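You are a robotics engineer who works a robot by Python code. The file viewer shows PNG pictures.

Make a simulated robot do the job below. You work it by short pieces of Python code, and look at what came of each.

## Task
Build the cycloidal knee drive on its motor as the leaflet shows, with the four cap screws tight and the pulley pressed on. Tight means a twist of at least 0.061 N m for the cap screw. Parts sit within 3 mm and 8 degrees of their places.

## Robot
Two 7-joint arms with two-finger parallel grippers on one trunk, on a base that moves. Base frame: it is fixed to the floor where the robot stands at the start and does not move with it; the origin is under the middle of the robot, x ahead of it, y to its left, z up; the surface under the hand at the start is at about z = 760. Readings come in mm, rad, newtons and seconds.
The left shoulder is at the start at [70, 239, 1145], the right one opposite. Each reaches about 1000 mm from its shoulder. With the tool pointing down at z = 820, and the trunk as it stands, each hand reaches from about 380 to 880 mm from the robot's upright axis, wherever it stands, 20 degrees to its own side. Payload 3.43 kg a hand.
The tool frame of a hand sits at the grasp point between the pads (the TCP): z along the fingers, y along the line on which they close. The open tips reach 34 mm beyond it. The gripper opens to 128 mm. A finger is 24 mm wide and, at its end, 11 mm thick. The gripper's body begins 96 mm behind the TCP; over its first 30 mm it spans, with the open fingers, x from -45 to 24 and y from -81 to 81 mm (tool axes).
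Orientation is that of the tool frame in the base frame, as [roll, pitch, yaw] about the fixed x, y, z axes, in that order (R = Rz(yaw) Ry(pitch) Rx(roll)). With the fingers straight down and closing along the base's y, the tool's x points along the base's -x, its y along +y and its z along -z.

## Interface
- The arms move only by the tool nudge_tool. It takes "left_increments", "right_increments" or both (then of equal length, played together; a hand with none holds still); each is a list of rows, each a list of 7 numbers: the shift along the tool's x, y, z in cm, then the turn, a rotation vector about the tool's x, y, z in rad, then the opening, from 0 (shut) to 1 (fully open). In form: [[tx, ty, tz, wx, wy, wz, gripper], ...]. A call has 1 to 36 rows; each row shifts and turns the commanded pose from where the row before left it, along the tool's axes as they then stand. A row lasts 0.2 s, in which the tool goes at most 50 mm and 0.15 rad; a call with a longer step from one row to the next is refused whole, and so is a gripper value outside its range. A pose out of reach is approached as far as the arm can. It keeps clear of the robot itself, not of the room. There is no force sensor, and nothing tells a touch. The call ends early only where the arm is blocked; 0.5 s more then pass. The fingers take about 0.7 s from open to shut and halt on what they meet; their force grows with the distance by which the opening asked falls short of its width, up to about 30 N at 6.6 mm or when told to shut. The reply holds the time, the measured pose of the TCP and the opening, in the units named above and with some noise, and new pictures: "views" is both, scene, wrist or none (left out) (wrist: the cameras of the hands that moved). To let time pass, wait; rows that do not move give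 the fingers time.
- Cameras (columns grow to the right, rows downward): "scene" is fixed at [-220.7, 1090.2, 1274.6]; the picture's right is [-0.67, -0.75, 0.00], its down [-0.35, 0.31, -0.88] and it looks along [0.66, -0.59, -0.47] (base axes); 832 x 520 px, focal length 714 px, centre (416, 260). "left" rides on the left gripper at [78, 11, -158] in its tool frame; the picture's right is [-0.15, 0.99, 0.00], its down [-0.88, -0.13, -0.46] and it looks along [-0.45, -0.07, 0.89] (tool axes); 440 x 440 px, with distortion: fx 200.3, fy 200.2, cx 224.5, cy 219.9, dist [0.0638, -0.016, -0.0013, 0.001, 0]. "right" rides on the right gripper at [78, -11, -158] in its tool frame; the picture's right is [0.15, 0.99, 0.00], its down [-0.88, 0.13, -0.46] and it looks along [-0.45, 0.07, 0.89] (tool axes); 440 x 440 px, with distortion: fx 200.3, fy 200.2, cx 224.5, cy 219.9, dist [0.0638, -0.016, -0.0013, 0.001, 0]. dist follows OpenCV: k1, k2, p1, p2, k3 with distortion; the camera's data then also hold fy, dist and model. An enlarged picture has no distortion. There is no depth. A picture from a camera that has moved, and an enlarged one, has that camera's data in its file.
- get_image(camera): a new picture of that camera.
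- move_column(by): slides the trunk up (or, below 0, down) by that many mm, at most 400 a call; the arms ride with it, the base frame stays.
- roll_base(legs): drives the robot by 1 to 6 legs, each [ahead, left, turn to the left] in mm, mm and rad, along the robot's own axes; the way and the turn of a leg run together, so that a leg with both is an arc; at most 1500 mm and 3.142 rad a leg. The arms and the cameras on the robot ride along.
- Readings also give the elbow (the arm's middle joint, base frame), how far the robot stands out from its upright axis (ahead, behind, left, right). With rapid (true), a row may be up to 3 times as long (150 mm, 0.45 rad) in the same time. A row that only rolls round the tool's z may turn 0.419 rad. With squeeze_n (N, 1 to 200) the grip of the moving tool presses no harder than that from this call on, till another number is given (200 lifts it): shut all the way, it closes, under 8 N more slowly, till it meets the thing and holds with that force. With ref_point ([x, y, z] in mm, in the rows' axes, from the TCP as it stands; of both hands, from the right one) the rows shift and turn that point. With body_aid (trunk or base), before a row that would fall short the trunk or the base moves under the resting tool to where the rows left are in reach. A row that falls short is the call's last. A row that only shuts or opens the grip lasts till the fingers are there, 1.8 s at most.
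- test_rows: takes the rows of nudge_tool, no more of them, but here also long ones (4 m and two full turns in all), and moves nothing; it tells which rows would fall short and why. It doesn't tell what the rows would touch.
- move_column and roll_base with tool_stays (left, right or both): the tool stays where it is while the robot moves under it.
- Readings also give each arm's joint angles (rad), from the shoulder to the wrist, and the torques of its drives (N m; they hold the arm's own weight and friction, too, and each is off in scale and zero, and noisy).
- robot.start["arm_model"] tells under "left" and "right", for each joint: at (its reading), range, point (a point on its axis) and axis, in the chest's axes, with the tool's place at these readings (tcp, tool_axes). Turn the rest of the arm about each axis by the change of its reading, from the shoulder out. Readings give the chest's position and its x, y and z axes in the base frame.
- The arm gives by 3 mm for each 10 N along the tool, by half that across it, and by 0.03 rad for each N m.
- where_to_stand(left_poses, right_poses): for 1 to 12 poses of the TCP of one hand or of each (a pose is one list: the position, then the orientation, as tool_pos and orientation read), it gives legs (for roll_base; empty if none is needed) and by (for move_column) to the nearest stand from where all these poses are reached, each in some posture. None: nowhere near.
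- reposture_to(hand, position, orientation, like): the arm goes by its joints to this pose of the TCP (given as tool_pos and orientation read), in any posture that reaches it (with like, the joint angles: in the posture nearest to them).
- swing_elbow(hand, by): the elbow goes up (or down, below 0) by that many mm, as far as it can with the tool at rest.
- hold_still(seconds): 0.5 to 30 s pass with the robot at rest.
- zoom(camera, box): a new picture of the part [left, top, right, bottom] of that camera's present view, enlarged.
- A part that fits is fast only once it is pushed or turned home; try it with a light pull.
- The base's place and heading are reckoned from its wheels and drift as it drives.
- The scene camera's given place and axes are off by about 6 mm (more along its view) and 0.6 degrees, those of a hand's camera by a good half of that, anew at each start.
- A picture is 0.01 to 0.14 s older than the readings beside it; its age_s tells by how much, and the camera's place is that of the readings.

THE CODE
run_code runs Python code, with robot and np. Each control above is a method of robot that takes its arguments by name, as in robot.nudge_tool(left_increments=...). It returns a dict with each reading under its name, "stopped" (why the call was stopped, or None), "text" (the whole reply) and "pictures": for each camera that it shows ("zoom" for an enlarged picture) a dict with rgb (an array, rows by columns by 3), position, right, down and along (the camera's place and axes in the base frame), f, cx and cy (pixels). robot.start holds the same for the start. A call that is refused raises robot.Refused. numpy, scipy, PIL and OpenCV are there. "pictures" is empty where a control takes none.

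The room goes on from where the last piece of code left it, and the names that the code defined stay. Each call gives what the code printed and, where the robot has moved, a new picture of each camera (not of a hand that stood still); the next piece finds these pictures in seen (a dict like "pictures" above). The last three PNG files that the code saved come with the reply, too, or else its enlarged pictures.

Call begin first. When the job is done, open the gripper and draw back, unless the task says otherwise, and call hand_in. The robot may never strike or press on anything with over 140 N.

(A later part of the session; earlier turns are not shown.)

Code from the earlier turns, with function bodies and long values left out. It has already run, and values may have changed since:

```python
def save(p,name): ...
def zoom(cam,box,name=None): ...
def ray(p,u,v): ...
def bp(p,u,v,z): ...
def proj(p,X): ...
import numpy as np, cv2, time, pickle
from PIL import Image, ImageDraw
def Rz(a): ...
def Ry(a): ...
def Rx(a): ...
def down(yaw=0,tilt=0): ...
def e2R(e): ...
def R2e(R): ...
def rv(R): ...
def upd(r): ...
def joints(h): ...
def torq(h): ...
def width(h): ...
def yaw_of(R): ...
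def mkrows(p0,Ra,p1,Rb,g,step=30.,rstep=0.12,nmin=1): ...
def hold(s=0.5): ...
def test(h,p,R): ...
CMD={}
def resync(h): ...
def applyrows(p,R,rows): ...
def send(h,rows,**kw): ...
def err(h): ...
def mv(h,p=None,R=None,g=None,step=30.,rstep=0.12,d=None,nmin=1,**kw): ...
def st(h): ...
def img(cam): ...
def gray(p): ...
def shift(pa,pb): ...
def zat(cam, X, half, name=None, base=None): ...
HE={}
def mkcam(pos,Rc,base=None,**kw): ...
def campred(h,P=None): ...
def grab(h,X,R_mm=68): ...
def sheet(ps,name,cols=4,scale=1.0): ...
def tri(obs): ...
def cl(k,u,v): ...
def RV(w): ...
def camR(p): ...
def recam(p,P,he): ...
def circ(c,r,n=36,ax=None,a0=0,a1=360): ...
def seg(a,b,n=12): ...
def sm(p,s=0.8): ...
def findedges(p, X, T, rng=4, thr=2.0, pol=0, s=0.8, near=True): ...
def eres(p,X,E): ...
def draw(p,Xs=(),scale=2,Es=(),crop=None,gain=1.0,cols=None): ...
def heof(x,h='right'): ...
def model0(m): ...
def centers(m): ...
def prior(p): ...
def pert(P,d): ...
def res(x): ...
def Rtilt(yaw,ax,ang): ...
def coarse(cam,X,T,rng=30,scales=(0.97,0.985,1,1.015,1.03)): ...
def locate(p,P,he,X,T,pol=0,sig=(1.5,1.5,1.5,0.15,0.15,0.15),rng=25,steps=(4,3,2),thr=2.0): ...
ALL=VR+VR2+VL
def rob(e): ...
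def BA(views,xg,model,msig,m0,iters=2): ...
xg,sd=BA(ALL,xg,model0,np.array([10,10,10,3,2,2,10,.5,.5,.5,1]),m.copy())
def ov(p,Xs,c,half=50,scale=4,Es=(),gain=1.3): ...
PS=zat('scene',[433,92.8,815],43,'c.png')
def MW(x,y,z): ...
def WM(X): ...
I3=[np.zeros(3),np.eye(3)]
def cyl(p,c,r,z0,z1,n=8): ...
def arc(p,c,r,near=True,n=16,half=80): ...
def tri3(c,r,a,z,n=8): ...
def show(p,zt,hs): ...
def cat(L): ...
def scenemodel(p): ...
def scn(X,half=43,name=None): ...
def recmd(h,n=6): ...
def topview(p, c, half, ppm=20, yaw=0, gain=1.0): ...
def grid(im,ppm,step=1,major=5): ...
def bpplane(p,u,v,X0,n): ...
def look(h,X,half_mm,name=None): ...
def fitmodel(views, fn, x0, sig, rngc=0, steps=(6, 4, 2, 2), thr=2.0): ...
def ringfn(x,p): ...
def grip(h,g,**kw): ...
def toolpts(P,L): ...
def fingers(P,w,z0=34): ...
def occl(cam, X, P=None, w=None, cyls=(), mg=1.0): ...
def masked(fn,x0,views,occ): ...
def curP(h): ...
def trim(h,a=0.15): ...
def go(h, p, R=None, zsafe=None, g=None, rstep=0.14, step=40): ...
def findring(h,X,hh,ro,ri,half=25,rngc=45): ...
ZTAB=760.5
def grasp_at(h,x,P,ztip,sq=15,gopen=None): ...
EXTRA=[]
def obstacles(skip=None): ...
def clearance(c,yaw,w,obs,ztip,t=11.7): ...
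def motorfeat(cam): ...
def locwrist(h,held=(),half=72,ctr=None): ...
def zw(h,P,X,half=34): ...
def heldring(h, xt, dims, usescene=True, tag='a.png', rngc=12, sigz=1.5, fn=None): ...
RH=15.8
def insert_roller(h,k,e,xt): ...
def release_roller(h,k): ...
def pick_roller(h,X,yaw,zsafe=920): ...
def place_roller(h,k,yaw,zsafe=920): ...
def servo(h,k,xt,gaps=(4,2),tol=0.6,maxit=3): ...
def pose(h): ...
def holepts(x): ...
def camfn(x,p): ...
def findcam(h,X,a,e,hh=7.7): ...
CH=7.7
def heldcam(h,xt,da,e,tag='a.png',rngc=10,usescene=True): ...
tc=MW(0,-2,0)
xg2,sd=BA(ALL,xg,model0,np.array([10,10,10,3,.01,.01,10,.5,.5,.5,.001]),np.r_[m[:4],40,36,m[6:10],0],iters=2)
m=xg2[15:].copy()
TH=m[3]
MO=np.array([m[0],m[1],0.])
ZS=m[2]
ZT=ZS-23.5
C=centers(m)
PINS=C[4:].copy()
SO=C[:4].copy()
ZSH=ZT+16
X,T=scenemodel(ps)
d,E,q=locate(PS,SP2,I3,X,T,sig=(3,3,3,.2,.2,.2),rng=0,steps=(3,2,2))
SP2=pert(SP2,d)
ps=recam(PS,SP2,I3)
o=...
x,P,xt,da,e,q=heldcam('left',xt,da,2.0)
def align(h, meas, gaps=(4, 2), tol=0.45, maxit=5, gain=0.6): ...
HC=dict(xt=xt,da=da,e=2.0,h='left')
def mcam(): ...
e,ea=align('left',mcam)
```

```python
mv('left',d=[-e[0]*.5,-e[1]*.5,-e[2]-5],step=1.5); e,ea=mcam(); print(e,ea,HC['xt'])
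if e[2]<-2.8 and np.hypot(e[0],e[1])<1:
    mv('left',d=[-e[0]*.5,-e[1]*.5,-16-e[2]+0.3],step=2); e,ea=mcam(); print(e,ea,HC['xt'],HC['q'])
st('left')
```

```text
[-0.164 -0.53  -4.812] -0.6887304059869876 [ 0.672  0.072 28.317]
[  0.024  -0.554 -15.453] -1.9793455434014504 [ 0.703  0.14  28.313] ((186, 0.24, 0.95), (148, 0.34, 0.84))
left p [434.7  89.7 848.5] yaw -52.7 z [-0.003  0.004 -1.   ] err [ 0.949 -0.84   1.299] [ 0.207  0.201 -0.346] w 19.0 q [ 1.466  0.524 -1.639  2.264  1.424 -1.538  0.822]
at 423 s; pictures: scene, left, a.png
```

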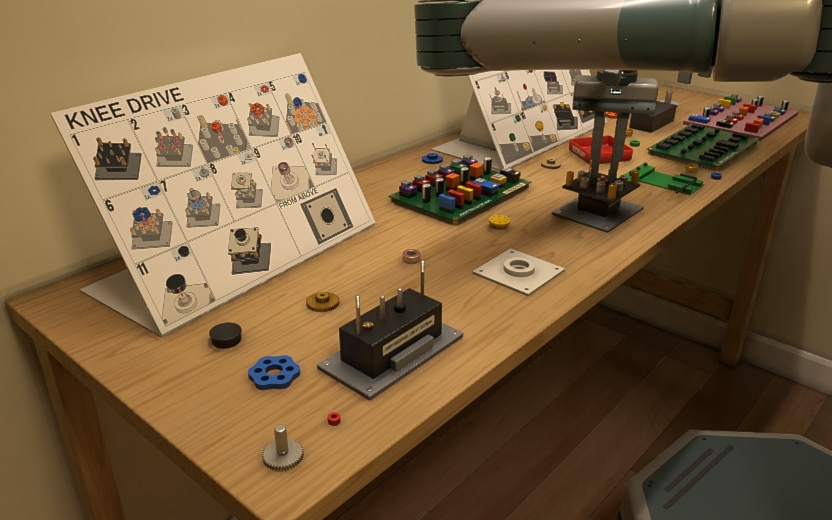

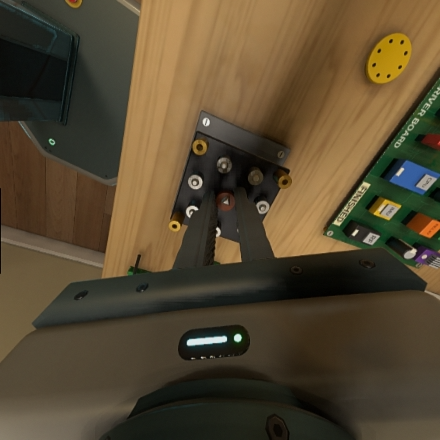

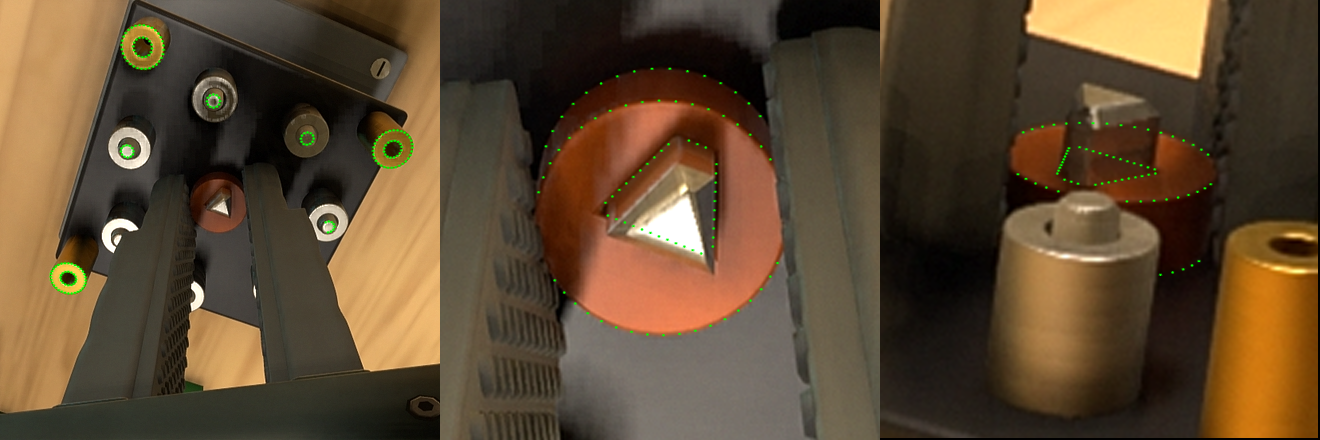

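```python
mv('left',d=[0,0.3,-2.0],step=1); e,ea=mcam(); print(e,ea,HC['xt'])
grip('left',24/128); hold(0.5); mv('left',d=[0,0,30],step=8); mv('left',d=[0,0,30])
go('left',[505,82,900],down(0),g=0.6); hold(0.5)
P,pm,q,d=locwrist('left'); print(q,d)
pz=zw('left',P,[MO[0],MO[1],ZT+CH]); ps=scn([433,93,820],43)
fn=lambda x,p: circ(x[:3],x[3],48)
f=masked(fn,np.r_[MW(0,-2,ZT+CH),9.95],[pz,ps],lambda c,Y: occl(c,Y,None,None,obstacles()+[(MO,5.5,ZT,ZSH)]))
x,q,Es=fitmodel([pz,ps],f,np.r_[MW(0,-2,ZT+CH),9.95],[2,2,2,.2],steps=(5,3,2)); print(WM(x[:3]),x[3],x[2]-ZT,q)
sheet([topview(pz,[MO[0],MO[1],ZT+CH],16,20,TH,1.3),ov(ps,[f(x,ps)[0]],[433,93,822],80,4,gain=1.6)],'b.png')
```

```text
[  0.081  -0.514 -15.811] 0.10034706450608155 [ 0.69   0.167 28.328]
(269, 0.15, 1.0) [ 0.352 -0.848  0.188 -0.056  0.067 -0.194]
[ -0.033  -2.358 819.708] 9.801852912936596 7.8076659035639295 (82, 0.25, 0.99)
at 431 s; pictures: scene, left, a.png, b.png
```

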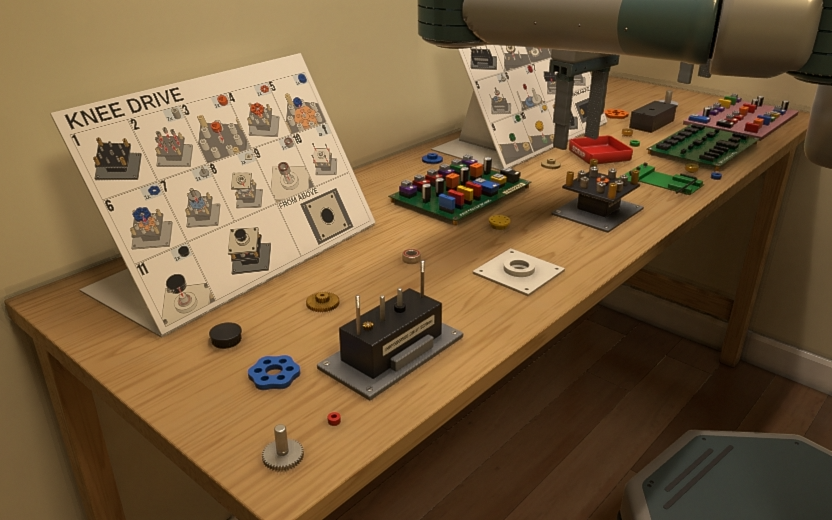

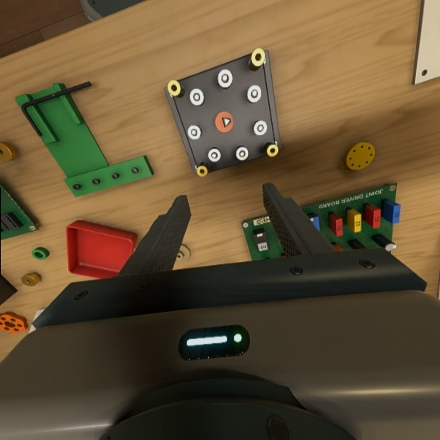

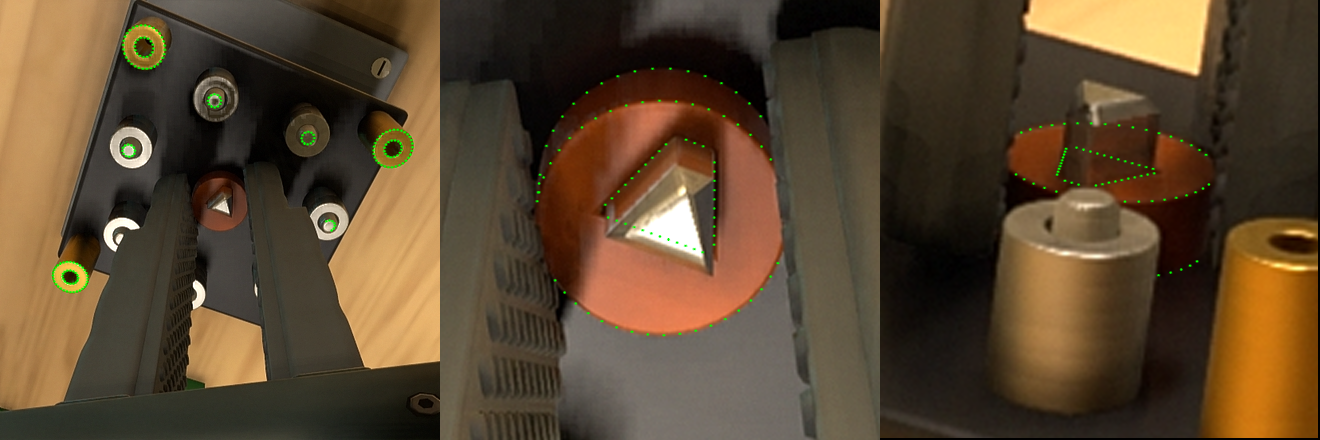

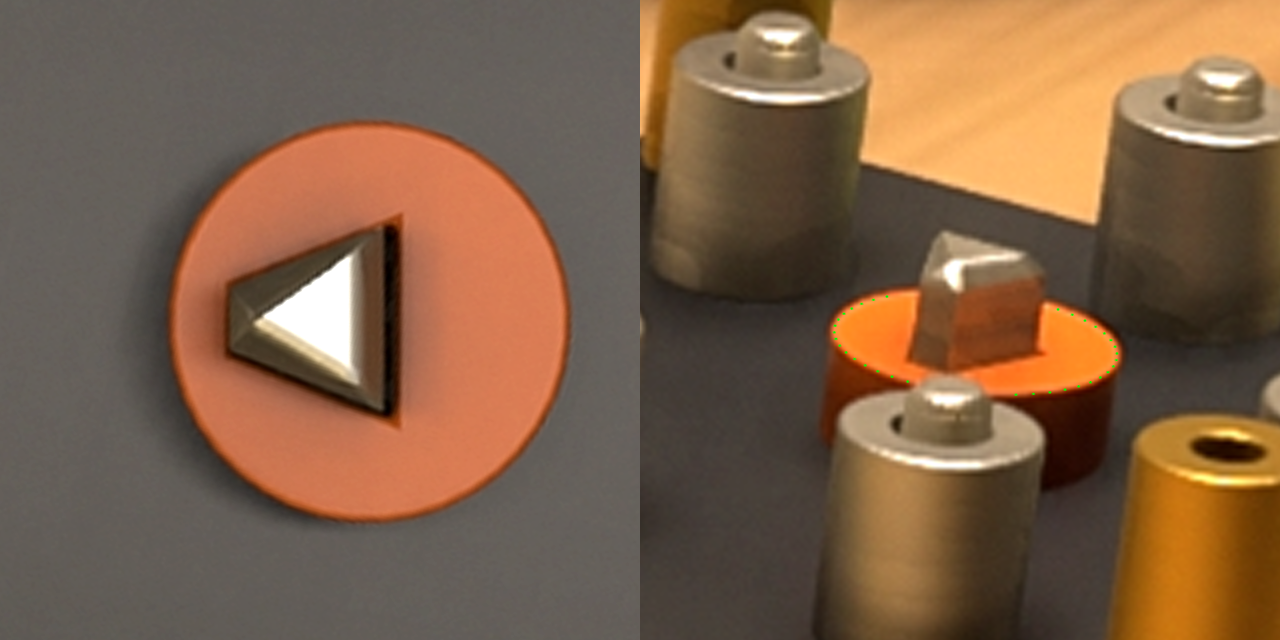

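```python
go('left',[500,420,1030],down(0),g=1.0)
go('right',[560,-450,950],down(-20),g=90/128)
go('right',[765,-440,870],down(-20)); hold(0.5); st('right')
OD=np.array([749.7,-416.4,ZTAB+7.7])
pd=look('right',OD,42); pf=look('right',[692,-549,780],45); pall=look('right',[720,-450,770],130)
Image.fromarray(grid(topview(pd,OD,40,11,0),11,1,5)).save('a.png'); sheet([pf,pall],'b.png',scale=2)
```

```text
right p [ 763.6 -442.8  872.1] yaw -19.9 z [ 0.001 -0.004 -1.   ] err [-1.4 -2.8  2.1] [-0.233 -0.037  0.084] w 90.0 q [ 1.525  0.693 -1.546  0.92  -1.6    1.541 -2.56 ]
at 441 s; pictures: scene, right, left, a.png, b.png
```

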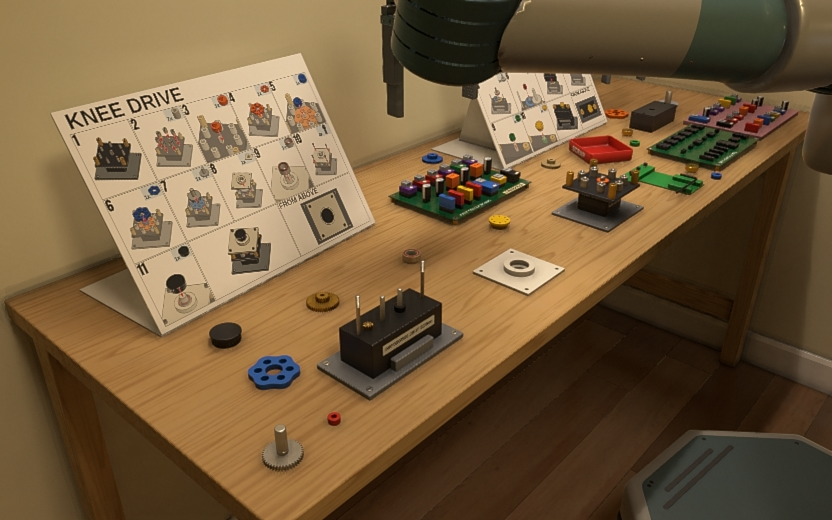

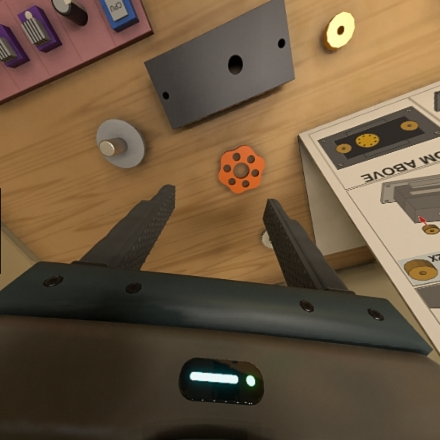

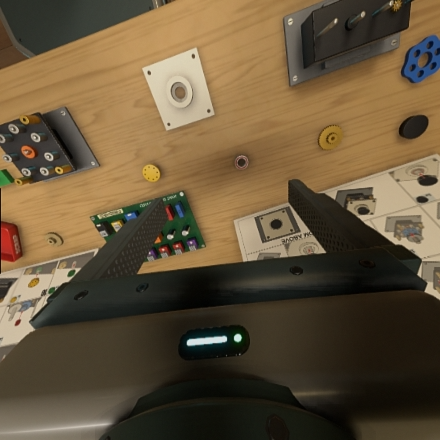

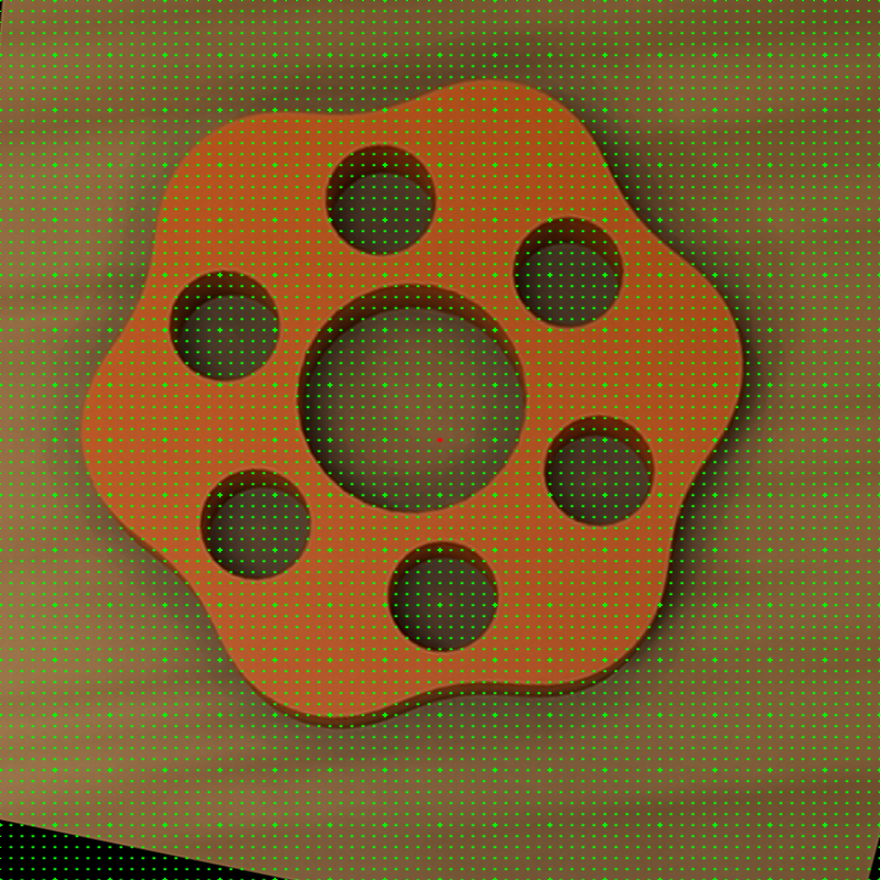

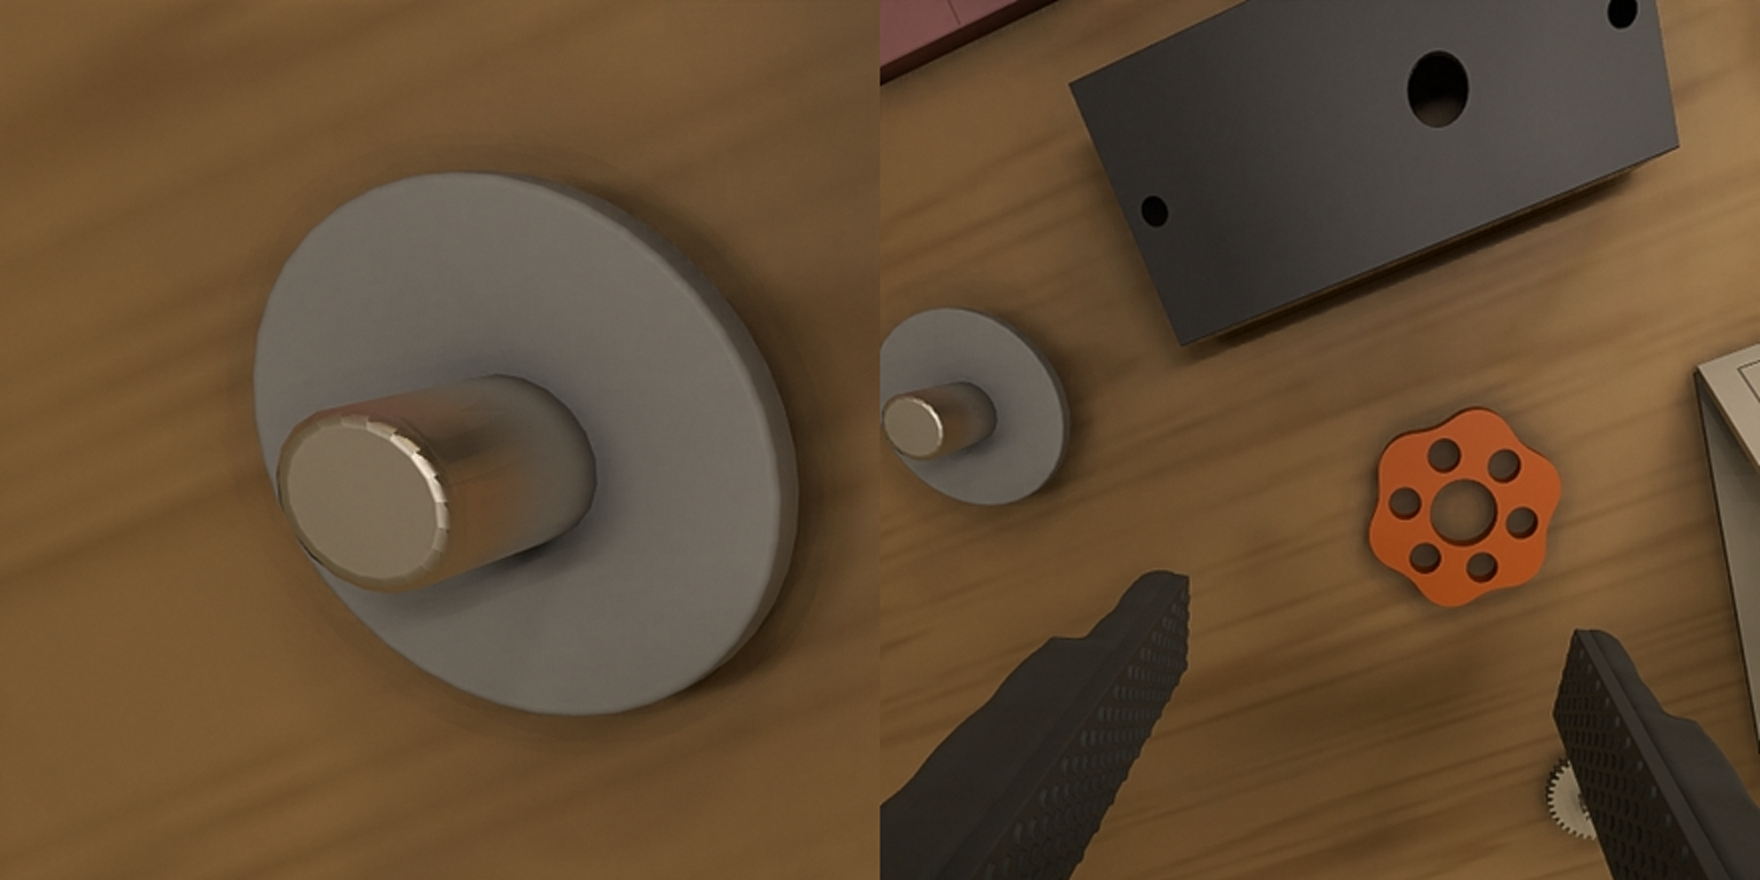

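```python
lib9=r'''
def cyc(off,n=120,ecc=2.0):
    t=(np.arange(n)+0.5)*2*np.pi/n
    P=np.stack([36*np.cos(t)-ecc*np.cos(7*t),36*np.sin(t)-ecc*np.sin(7*t),0*t],1)
    T=np.stack([-36*np.sin(t)+7*ecc*np.sin(7*t),36*np.cos(t)-7*ecc*np.cos(7*t),0*t],1); T/=np.linalg.norm(T,axis=1)[:,None]
    N=np.stack([T[:,1],-T[:,0],0*t],1)
    return P-off*N,T,N
DH=7.7
def discfn(x,p,hole0=0,bottom=True):
    # x: cx,cy,ztop,angle of a valley,offset,Rh,rh,rc,tiltx,tilty,thickness
    c=np.array(x[:3]); R=RV(np.radians([x[8],x[9],0]))@Rz(x[3]); P,T,N=cyc(x[4])
    L=[(P,T),circ([0,0,0],x[7],36)]+[circ(Rz(hole0+60*k)@[x[5],0,0],x[6],20) for k in range(6)]
    if bottom: L.append((P-[0,0,x[10]],T))
    X,T=cat(L); return X@R.T+c,T@R.T
def discmask(x,p,hole0):
    X,T=discfn(x,p,hole0); P,_,N=cyc(x[4]); N=N@Rz(x[3]).T
    v=np.array(p['position'])-X[-len(P):]; vh=v[:,:2]/np.linalg.norm(v,axis=1)[:,None]
    s=(vh*N[:,:2]).sum(1); k=np.ones(len(X),bool); k[-len(P):]=s>0.2
    return k
def discmasked(x0,views,hole0,occ):
    M={id(p):discmask(x0,p,hole0)&~occ(p,discfn(x0,p,hole0)[0]) for p in views}
    def g(x,p):
        X,T=discfn(x,p,hole0); k=M[id(p)]; return X[k],T[k]
    return g
'''
open('lib9.py','w').write(lib9); exec(lib9)
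x0=np.array([OD[0]+3.8,OD[1]+2.5,OD[2],8.9,7.8,18,5,10.4,0,0,7.7])
f=discmasked(x0,[pd],0,lambda c,Y: np.zeros(len(Y),bool))
x,q,Es=fitmodel([pd],f,x0,[5,5,5,5,1,.001,.5,.5,.01,.01,1],steps=(5,3,2)); print(x,q); DISC=x.copy()
Image.fromarray(draw(pd,[f(x,pd)[0]],2)).save('a.png')
print('box',[bp(pall,u/2,v/2,ZTAB) for u,v in ((1195-880,350),(1640-880,175))],'leaflet',bp(pall,(1697-880)/2,368/2,ZTAB))
Pw=img('right'); Pw=recam(Pw,curP('right'),HE['right'])
print(bp(Pw,299,135,ZTAB),bp(Pw,312,258,ZTAB), bpplane(Pw,420,300,bp(Pw,299,135,ZTAB),np.array([-0.128,0.992,0])))
```

```text
[ 752.737 -413.872  771.672    8.889    8.054   18.       4.932   10.264    0.       0.       7.7  ] (276, 0.08, 1.0)
box [array([ 692.958, -481.992,  760.5  ]), array([ 676.091, -352.445,  760.5  ])] leaflet [ 727.433 -339.587  760.5  ]
[ 728.087 -338.725  760.5  ] [ 919.067 -324.865  760.5  ] [ 810.654 -328.071  935.979]
at 441 s; pictures: a.png
```

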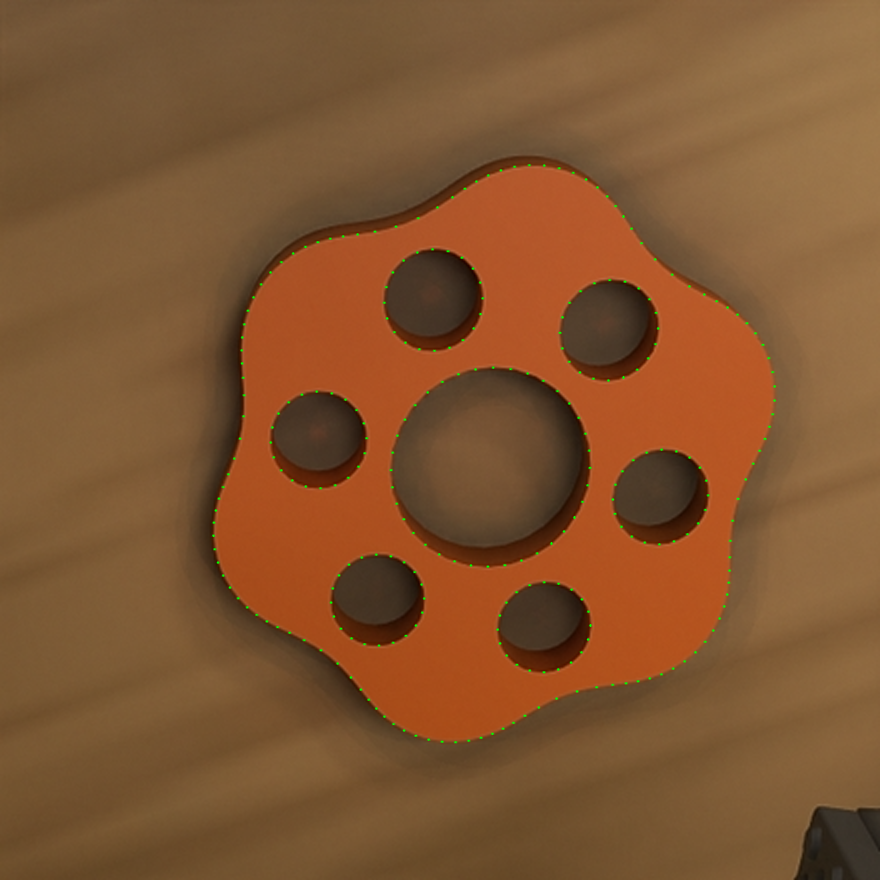

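```python
def finddisc(h,x0,hole0,rngc=0,steps=(8,5,3,2)):
    hold(0.5); p=look(h,x0[:3],40); P=prior(p); w=width(h)
    f=discmasked(x0,[p],hole0,lambda c,Y: occl(c,Y,P,w))
    x,q,Es=fitmodel([p],f,x0,[5,5,5,5,.001,.001,.001,.001,.01,.01,.01],rngc=rngc,steps=steps)
    return x,q,P,draw(p,[f(x,p)[0]],1,gain=1.4)
h='right'
go(h,[752.7,-413.9,ZTAB+34+30],down(-81.1),g=68/128)
x,q,P,im=finddisc(h,DISC,0,rngc=30); print(x[:4],q,P[0],(x[:3]-P[0])@P[1])
mv(h,d=[x[0]-P[0][0],x[1]-P[0][1],0],R=Rz(x[3]-8.9)@CMD[h][1]); mv(h,d=[0,0,-(P[0][2]-x[2]+7.7-34-12)],step=6)
log=[]
for i in range(12):
    x,q,P,im=finddisc(h,x,0,rngc=15); xt=(x[:3]-P[0])@P[1]; log.append((CMD[h][0][2],xt[2])); print('cmd z %.1f'%CMD[h][0][2],'meas %.1f'%pose(h)[0][2],xt,q,torq(h)[[0,1,2,3]])
    if len(log)>=3 and log[-3][1]-log[-1][1]<1.2: break
    mv(h,d=[0,0,-2.0])
Image.fromarray(im).save('a.png')
```

```text
[ 752.772 -414.091  771.81     8.881] (289, 0.1, 1.0) [ 753.6 -414.   824.8] [ 0.038 -0.901 52.989]
cmd z 809.8 meas 810.1 [-1.147  0.633 39.447] (296, 0.09, 1.0) [32.82  2.04  6.24  0.47]
cmd z 807.8 meas 808.2 [-0.175  1.18  36.723] (295, 0.1, 1.0) [32.22  1.86  6.63  0.15]
cmd z 805.8 meas 807.1 [-1.117  0.964 35.786] (296, 0.1, 1.0) [32.36  2.03  6.47  0.42]
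cmd z 803.8 meas 804.3 [-0.503  1.747 32.953] (297, 0.11, 1.0) [32.58  2.2   6.69  0.36]
cmd z 801.8 meas 802.4 [-0.599  2.054 30.968] (297, 0.11, 1.0) [32.67  0.78  6.29  0.64]
cmd z 799.8 meas 801.0 [-0.07   1.692 28.93 ] (297, 0.12, 1.0) [32.57  2.03  6.31  0.36]
cmd z 797.8 meas 799.1 [-0.236  1.987 27.905] (297, 0.11, 1.0) [32.61  1.86  6.15  0.12]
cmd z 795.8 meas 796.7 [ 0.349  1.669 25.824] (299, 0.1, 1.0) [32.99  1.65  6.26  0.32]
cmd z 793.8 meas 794.0 [ 0.151  1.99  22.881] (299, 0.11, 1.0) [32.59  1.11  6.    0.27]
cmd z 791.8 meas 794.0 [ 0.145  2.048 22.866] (299, 0.1, 1.0) [30.14  0.96  5.11  0.27]
cmd z 789.8 meas 794.0 [ 0.145  2.046 22.855] (300, 0.11, 1.0) [29.35 -0.64  4.87  0.84]
at 456 s; pictures: scene, right, a.png
```

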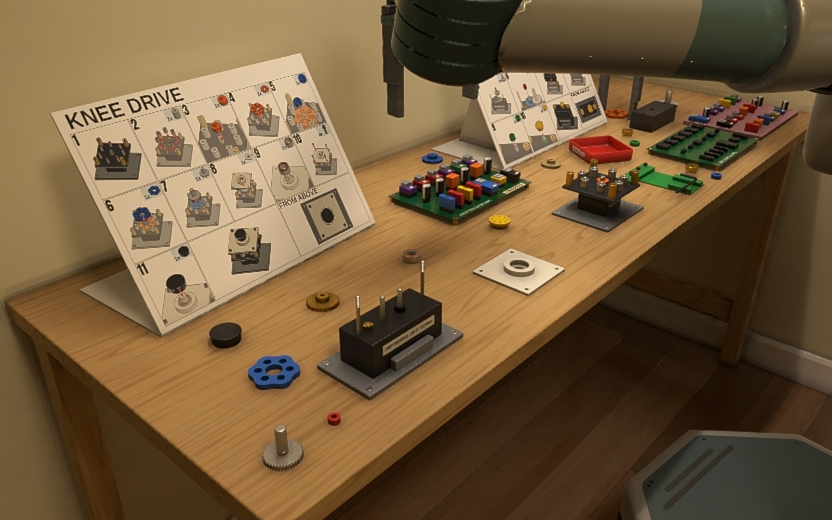

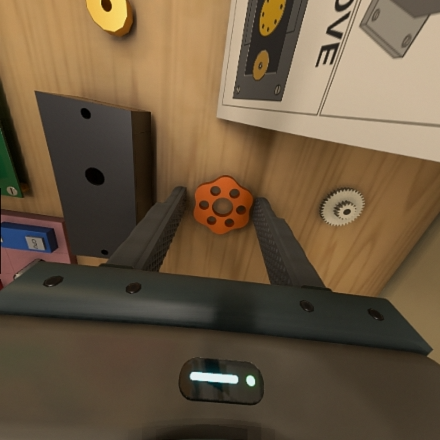

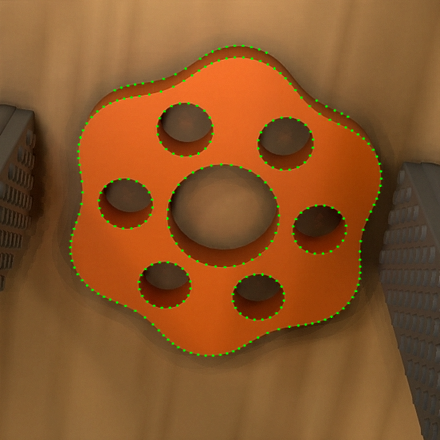

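```python
p=look(h,x[:3],40); P=prior(p); x0=x.copy(); x0[5]=18.3; x0[4]=7.6; x0[6]=5.0; x0[7]=10.43; x0[:3]=p['position']+(x[:3]-p['position'])*18.3/18
f=discmasked(x0,[p],0,lambda c,Y: occl(c,Y,P,width(h)))
x,q,Es=fitmodel([p],f,x0,[5,5,5,5,1,.001,.5,.5,.01,.01,1],steps=(3,2)); xt=(x[:3]-P[0])@P[1]; print(x,q,xt); DISC=x.copy(); ZC=xt[2]
def setgrip(h,x,hole0,zt,tol=0.35,maxit=8):
    for i in range(maxit):
        x,q,P,im=finddisc(h,x,hole0,rngc=15); xt=(x[:3]-P[0])@P[1]; ea=(x[3]-yaw_of(P[1])-90+30)%60-30; print(xt,round(ea,2),q)
        if abs(xt[2]-zt)<tol and abs(xt[1])<0.7 and abs(xt[0])<1.2: break
        d=P[1]@(xt-[0,0,zt]); mv(h,d=d*0.8,R=Rz(ea*0.7)@CMD[h][1])
    return x,xt,P,im
mv(h,d=[0,0,8])
x,xt,P,im=setgrip(h,x,0,ZC+4.7)
```

```text
[ 753.604 -414.418  766.044    8.909    7.594   18.3      5.008   10.428    0.005   -0.001    7.807] (299, 0.07, 1.0) [-1.156  2.203 25.863]
[-0.998  0.239 29.75 ] -0.05 (296, 0.07, 1.0)
[-0.891  0.261 29.639] -0.05 (296, 0.07, 1.0)
[-0.339  0.309 31.681] -0.04 (296, 0.07, 1.0)
[ 0.244 -0.013 30.615] -0.05 (296, 0.07, 1.0)
at 461 s; pictures: scene, right, 908_zoom.png, 911_zoom.png, 914_zoom.png
```

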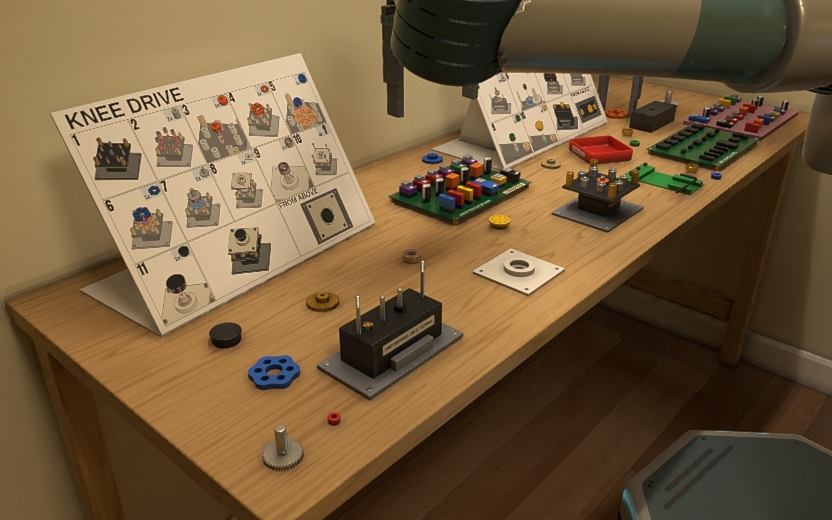

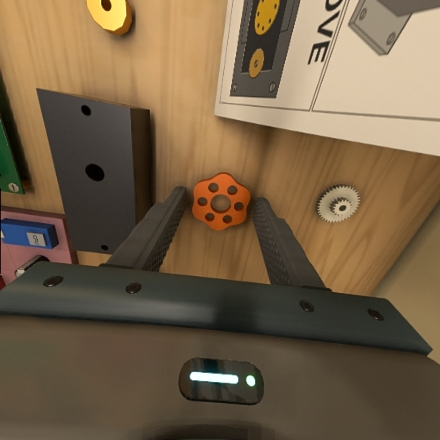

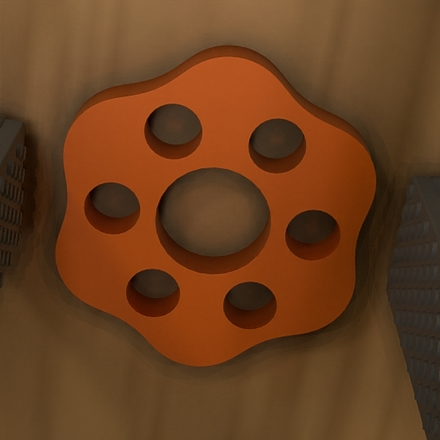

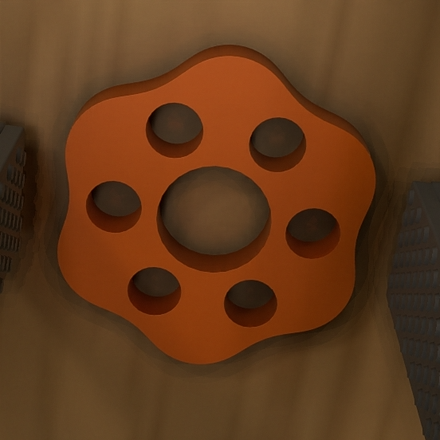

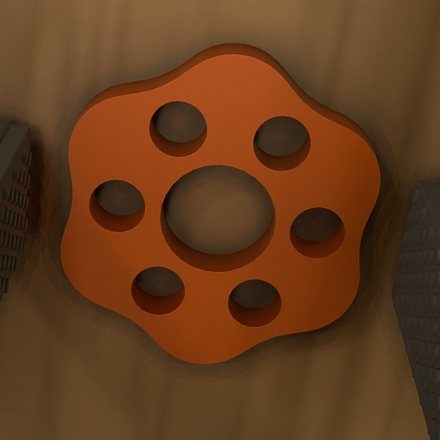

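```python
def fitheld(h,x0,hole0):
    hold(0.5); p=look(h,x0[:3],40); P=prior(p); w=width(h)
    f=discmasked(x0,[p],hole0,lambda c,Y: occl(c,Y,P,w+0.7,mg=0.6))
    x,q,Es=fitmodel([p],f,x0,[5,5,5,5,.001,.001,.001,.001,3,3,.01],rngc=15,steps=(6,4,3,2))
    return x,q,P,draw(p,[f(x,p)[0]],2,gain=1.4)
grip(h,0.0,squeeze_n=15); hold(0.5); print(width(h))
x,q,P,im=fitheld(h,x,0); xt=(x[:3]-P[0])@P[1]; print(xt,x[3]-yaw_of(P[1]),x[8:10],q)
mv(h,d=[0,0,8],step=3); x[:3]=curP(h)[0]+curP(h)[1]@xt
x,q,P,im=fitheld(h,x,0); xt=(x[:3]-P[0])@P[1]; print(xt,x[3]-yaw_of(P[1]),x[8:10],q,width(h)); Image.fromarray(im).save('a.png')
```

```text
55.2
[ 0.131 -0.116 30.43 ] 89.97736902917627 [0.106 0.039] (275, 0.06, 1.0)
[ 0.11  -0.103 30.458] 89.9760607266514 [ 0.039 -0.015] (276, 0.08, 1.0) 55.2
at 464 s; pictures: scene, right, a.png
```

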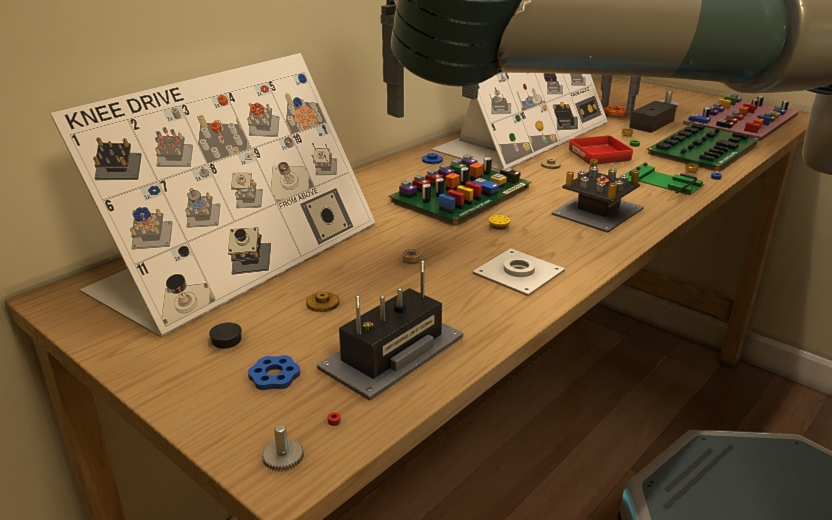

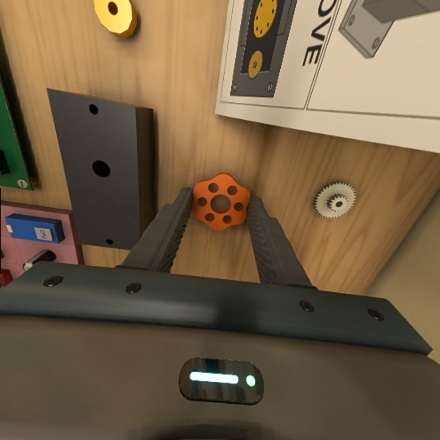

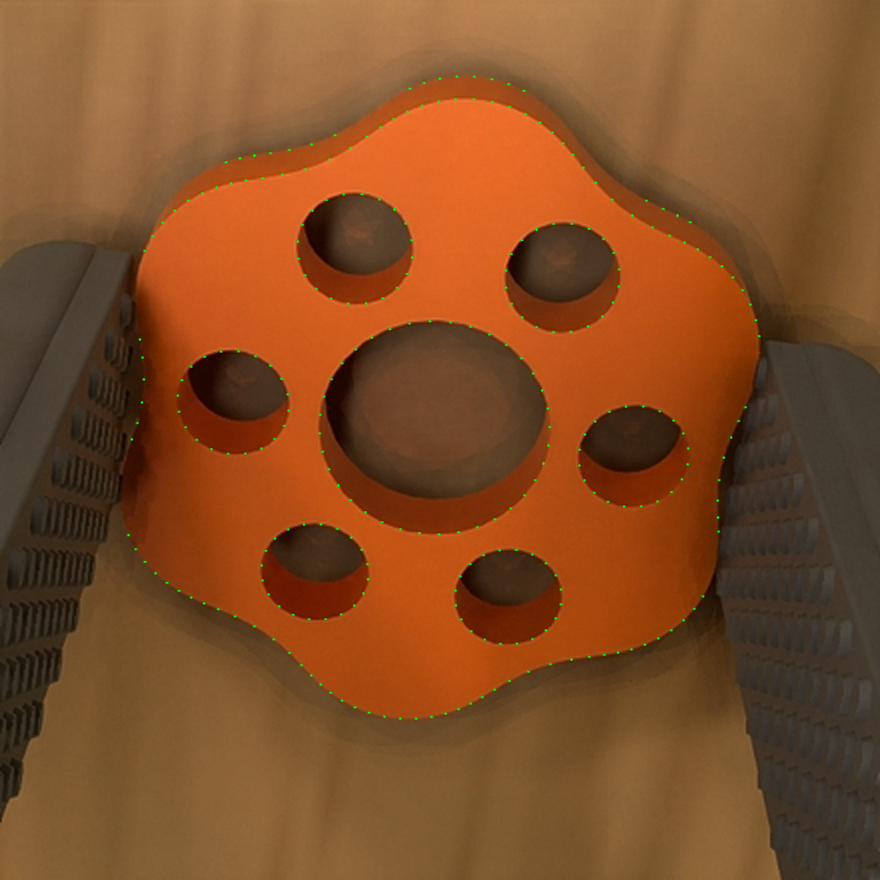

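```python
DH=7.8
def helddisc(h,S,tag='a.png'):
    hold(0.5); P0=curP(h); c=P0[0]+P0[1]@S['xt']
    P,pm,q,d=locwrist(h,[(c,31.5,c[2]-DH,c[2])]); c=P[0]+P[1]@S['xt']; w=width(h); yw=yaw_of(P[1])
    views=[zw(h,P,c,40),scn(c-[0,0,8])]
    x0=DISC.copy(); x0[:3]=c; x0[3]=yw+S['da']; x0[8:10]=0
    f=discmasked(x0,views,S['hole0'],lambda cam,Y: occl(cam,Y,P,w+0.7,obstacles(),mg=0.6))
    sig=[3,3,2,3,.001,.001,.001,.001,2,2,.01]
    x,q1,Es=fitmodel(views[:1],f,x0,sig,steps=(6,3,2)); xw=x.copy()
    x,q2,Es=fitmodel(views,f,x,sig,steps=(3,2))
    sheet([draw(pm,[pm['X']],1,gain=1.4),draw(views[0],[f(x,views[0])[0]],1,gain=1.4),ov(views[1],[f(x,views[1])[0]],x[:3]-[0,0,6],146,1.5,gain=1.7)],tag)
    S.update(xt=(x[:3]-P[0])@P[1],da=x[3]-yw,x=x,q=(q,q1,q2),P=P,dw=xw[:3]-x[:3])
    return x[:3]-[0,0,DH]-S['target'],(x[3]-S['ang']+30)%60-30
SD=dict(xt=xt,da=90,hole0=0,target=MW(0,-2.25,ZT+RH),ang=TH-90)
mv(h,d=[0,0,100],step=15); mv(h,[600,-400,920],step=25); mv(h,[470,-100,920],down(-52.7),step=25)
go(h,SD['target']+[0,0,14+DH+xt[2]],down(-52.7),step=20)
e,ea=helddisc(h,SD); print(e,ea,SD['xt'],SD['x'][8:10],SD['q'],SD['dw'])
```

```text
[ 0.853  0.39  13.59 ] -0.03308043635834679 [-0.028 -0.097 30.84 ] [0.094 0.043] ((180, 0.22, 0.96), (276, 0.11, 1.0), (573, 0.2, 1.0)) [-0.124  0.132  0.49 ]
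at 475 s; pictures: scene, right, a.png
```

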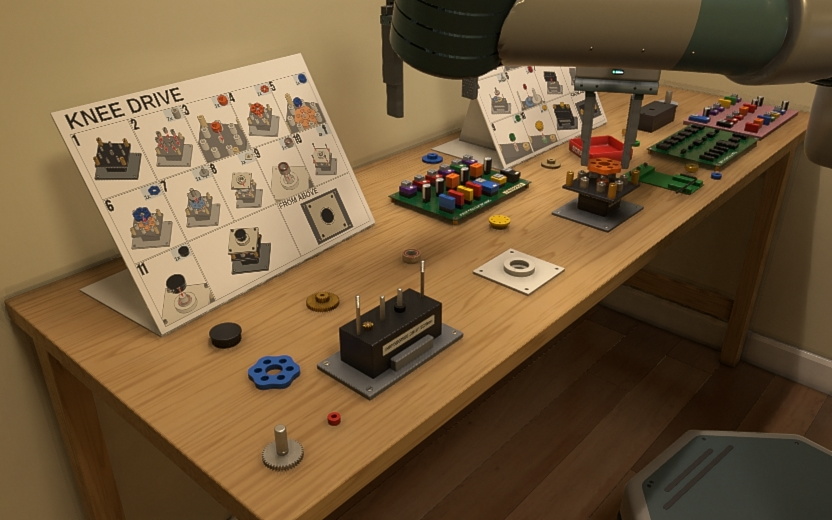

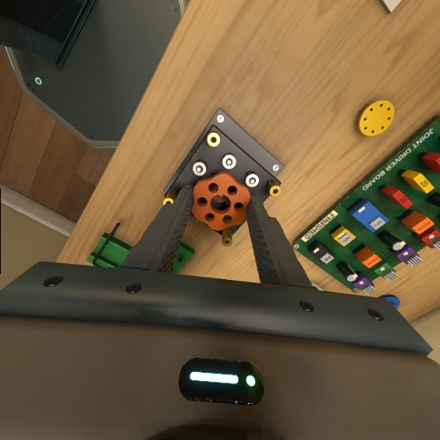

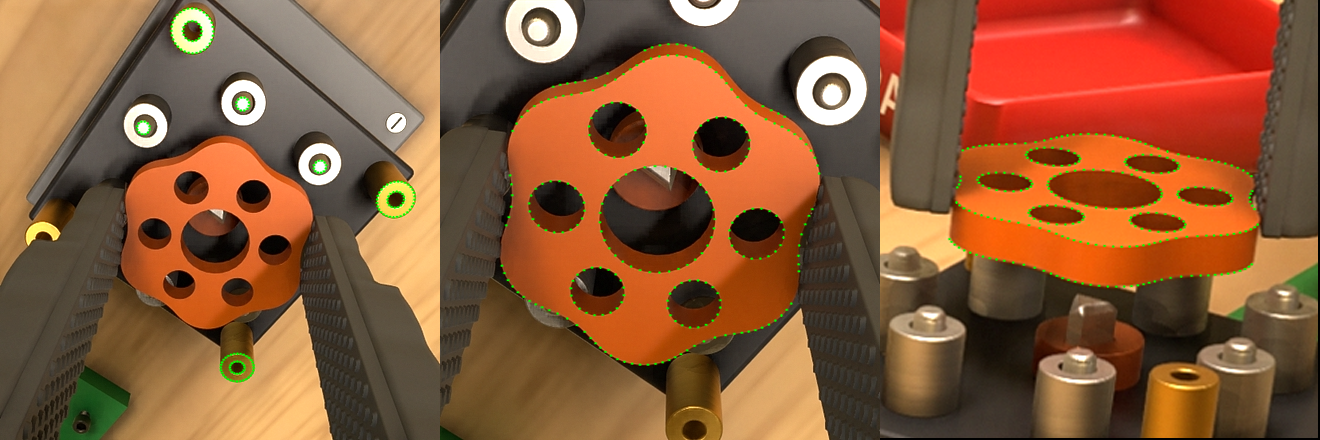

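```python
def rollerpos(pm):
    out=[]
    for c in PINS:
        x,q,Es=fitmodel([pm],lambda x,p: circ([x[0],x[1],ZT+RH],x[2],40),[c[0],c[1],6.8],[1,1,.2],steps=(3,2)); out.append([x[0],x[1],ZT+RH])
    return np.array(out)
RP=rollerpos(pm); print(np.array([WM(r)-WM(c) for r,c in zip(RP,PINS)])[:,:2])
def gaps(c,a,RP):
    Pp=cyc(7.56,1440)[0]@Rz(a).T+c
    return np.array([np.linalg.norm(Pp[:,:2]-r[:2],axis=1).min()-7 for r in RP])
for dy in (-2,-2.15,-2.3): print(dy,gaps(MW(0,dy,0),TH-90,RP))
SD['target']=MW(0,-2.2,ZT+RH)
e,ea=align(h,lambda: helddisc(h,SD),gaps=(4,1.2),tol=0.3,maxit=8)
```

```text
[[ 0.371  0.017]
 [ 0.192  0.295]
 [ 0.269  0.276]
 [ 0.127  0.207]
 [ 0.308  0.032]
 [ 0.258  0.264]
 [-0.303 -0.193]]
-2 [0.532 0.657 0.932 0.795 0.492 0.483 0.904]
-2.15 [0.382 0.614 1.012 0.937 0.635 0.565 0.86 ]
-2.3 [0.232 0.571 1.094 1.079 0.778 0.648 0.817]
e [-0.025  0.408  4.521] -0.02
e [-0.084 -0.142  1.358] -0.01
at 478 s; pictures: scene, right, a.png
```

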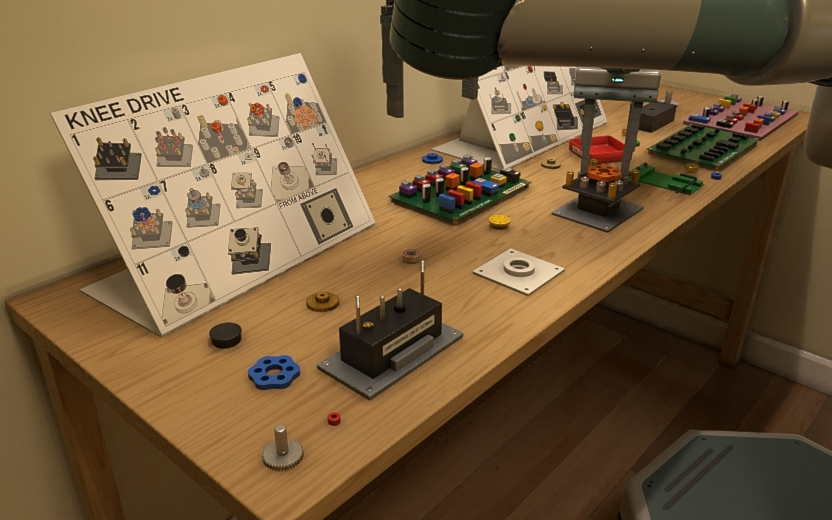

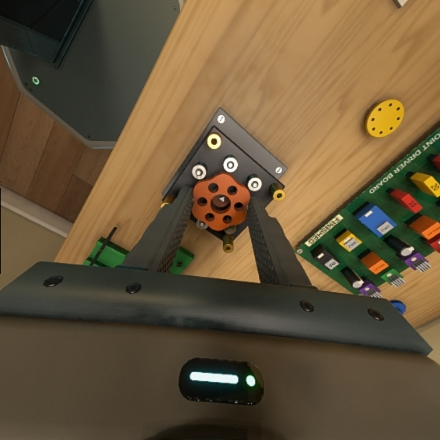

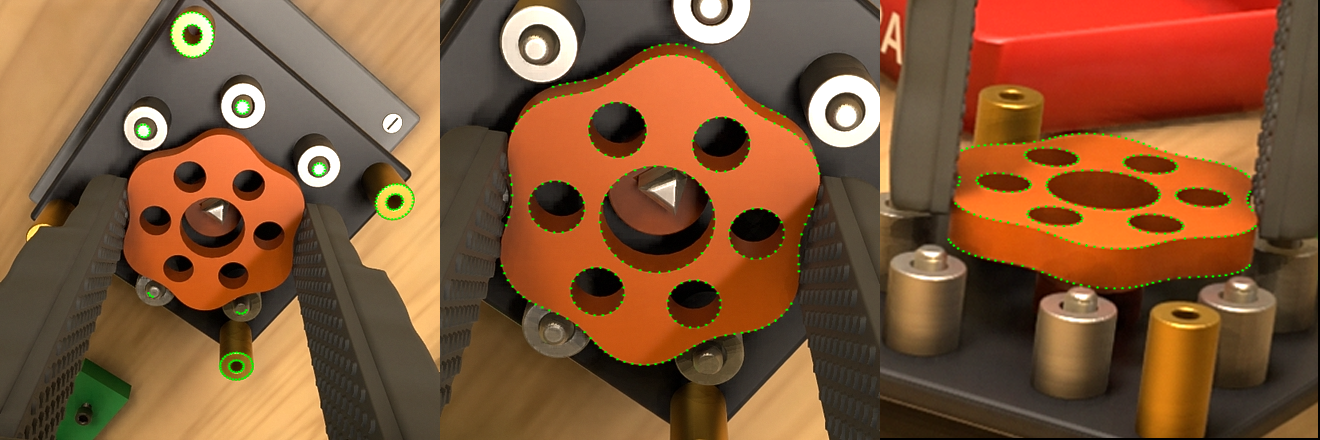

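```python
mv(h,d=[0,0,-2.4],step=1.2); e,ea=helddisc(h,SD); print(e,ea,SD['xt'],SD['x'][8:10],SD['q'],torq(h))
```

```text
[ 0.245 -1.002 -1.225] -0.018879911249115366 [-0.024 -0.096 30.827] [0.191 0.072] ((193, 0.24, 0.96), (277, 0.11, 1.0), (556, 0.24, 0.99)) [28.06 -1.13  8.13  0.42 -0.16 -0.64 -0.47]
at 480 s; pictures: scene, a.png
```

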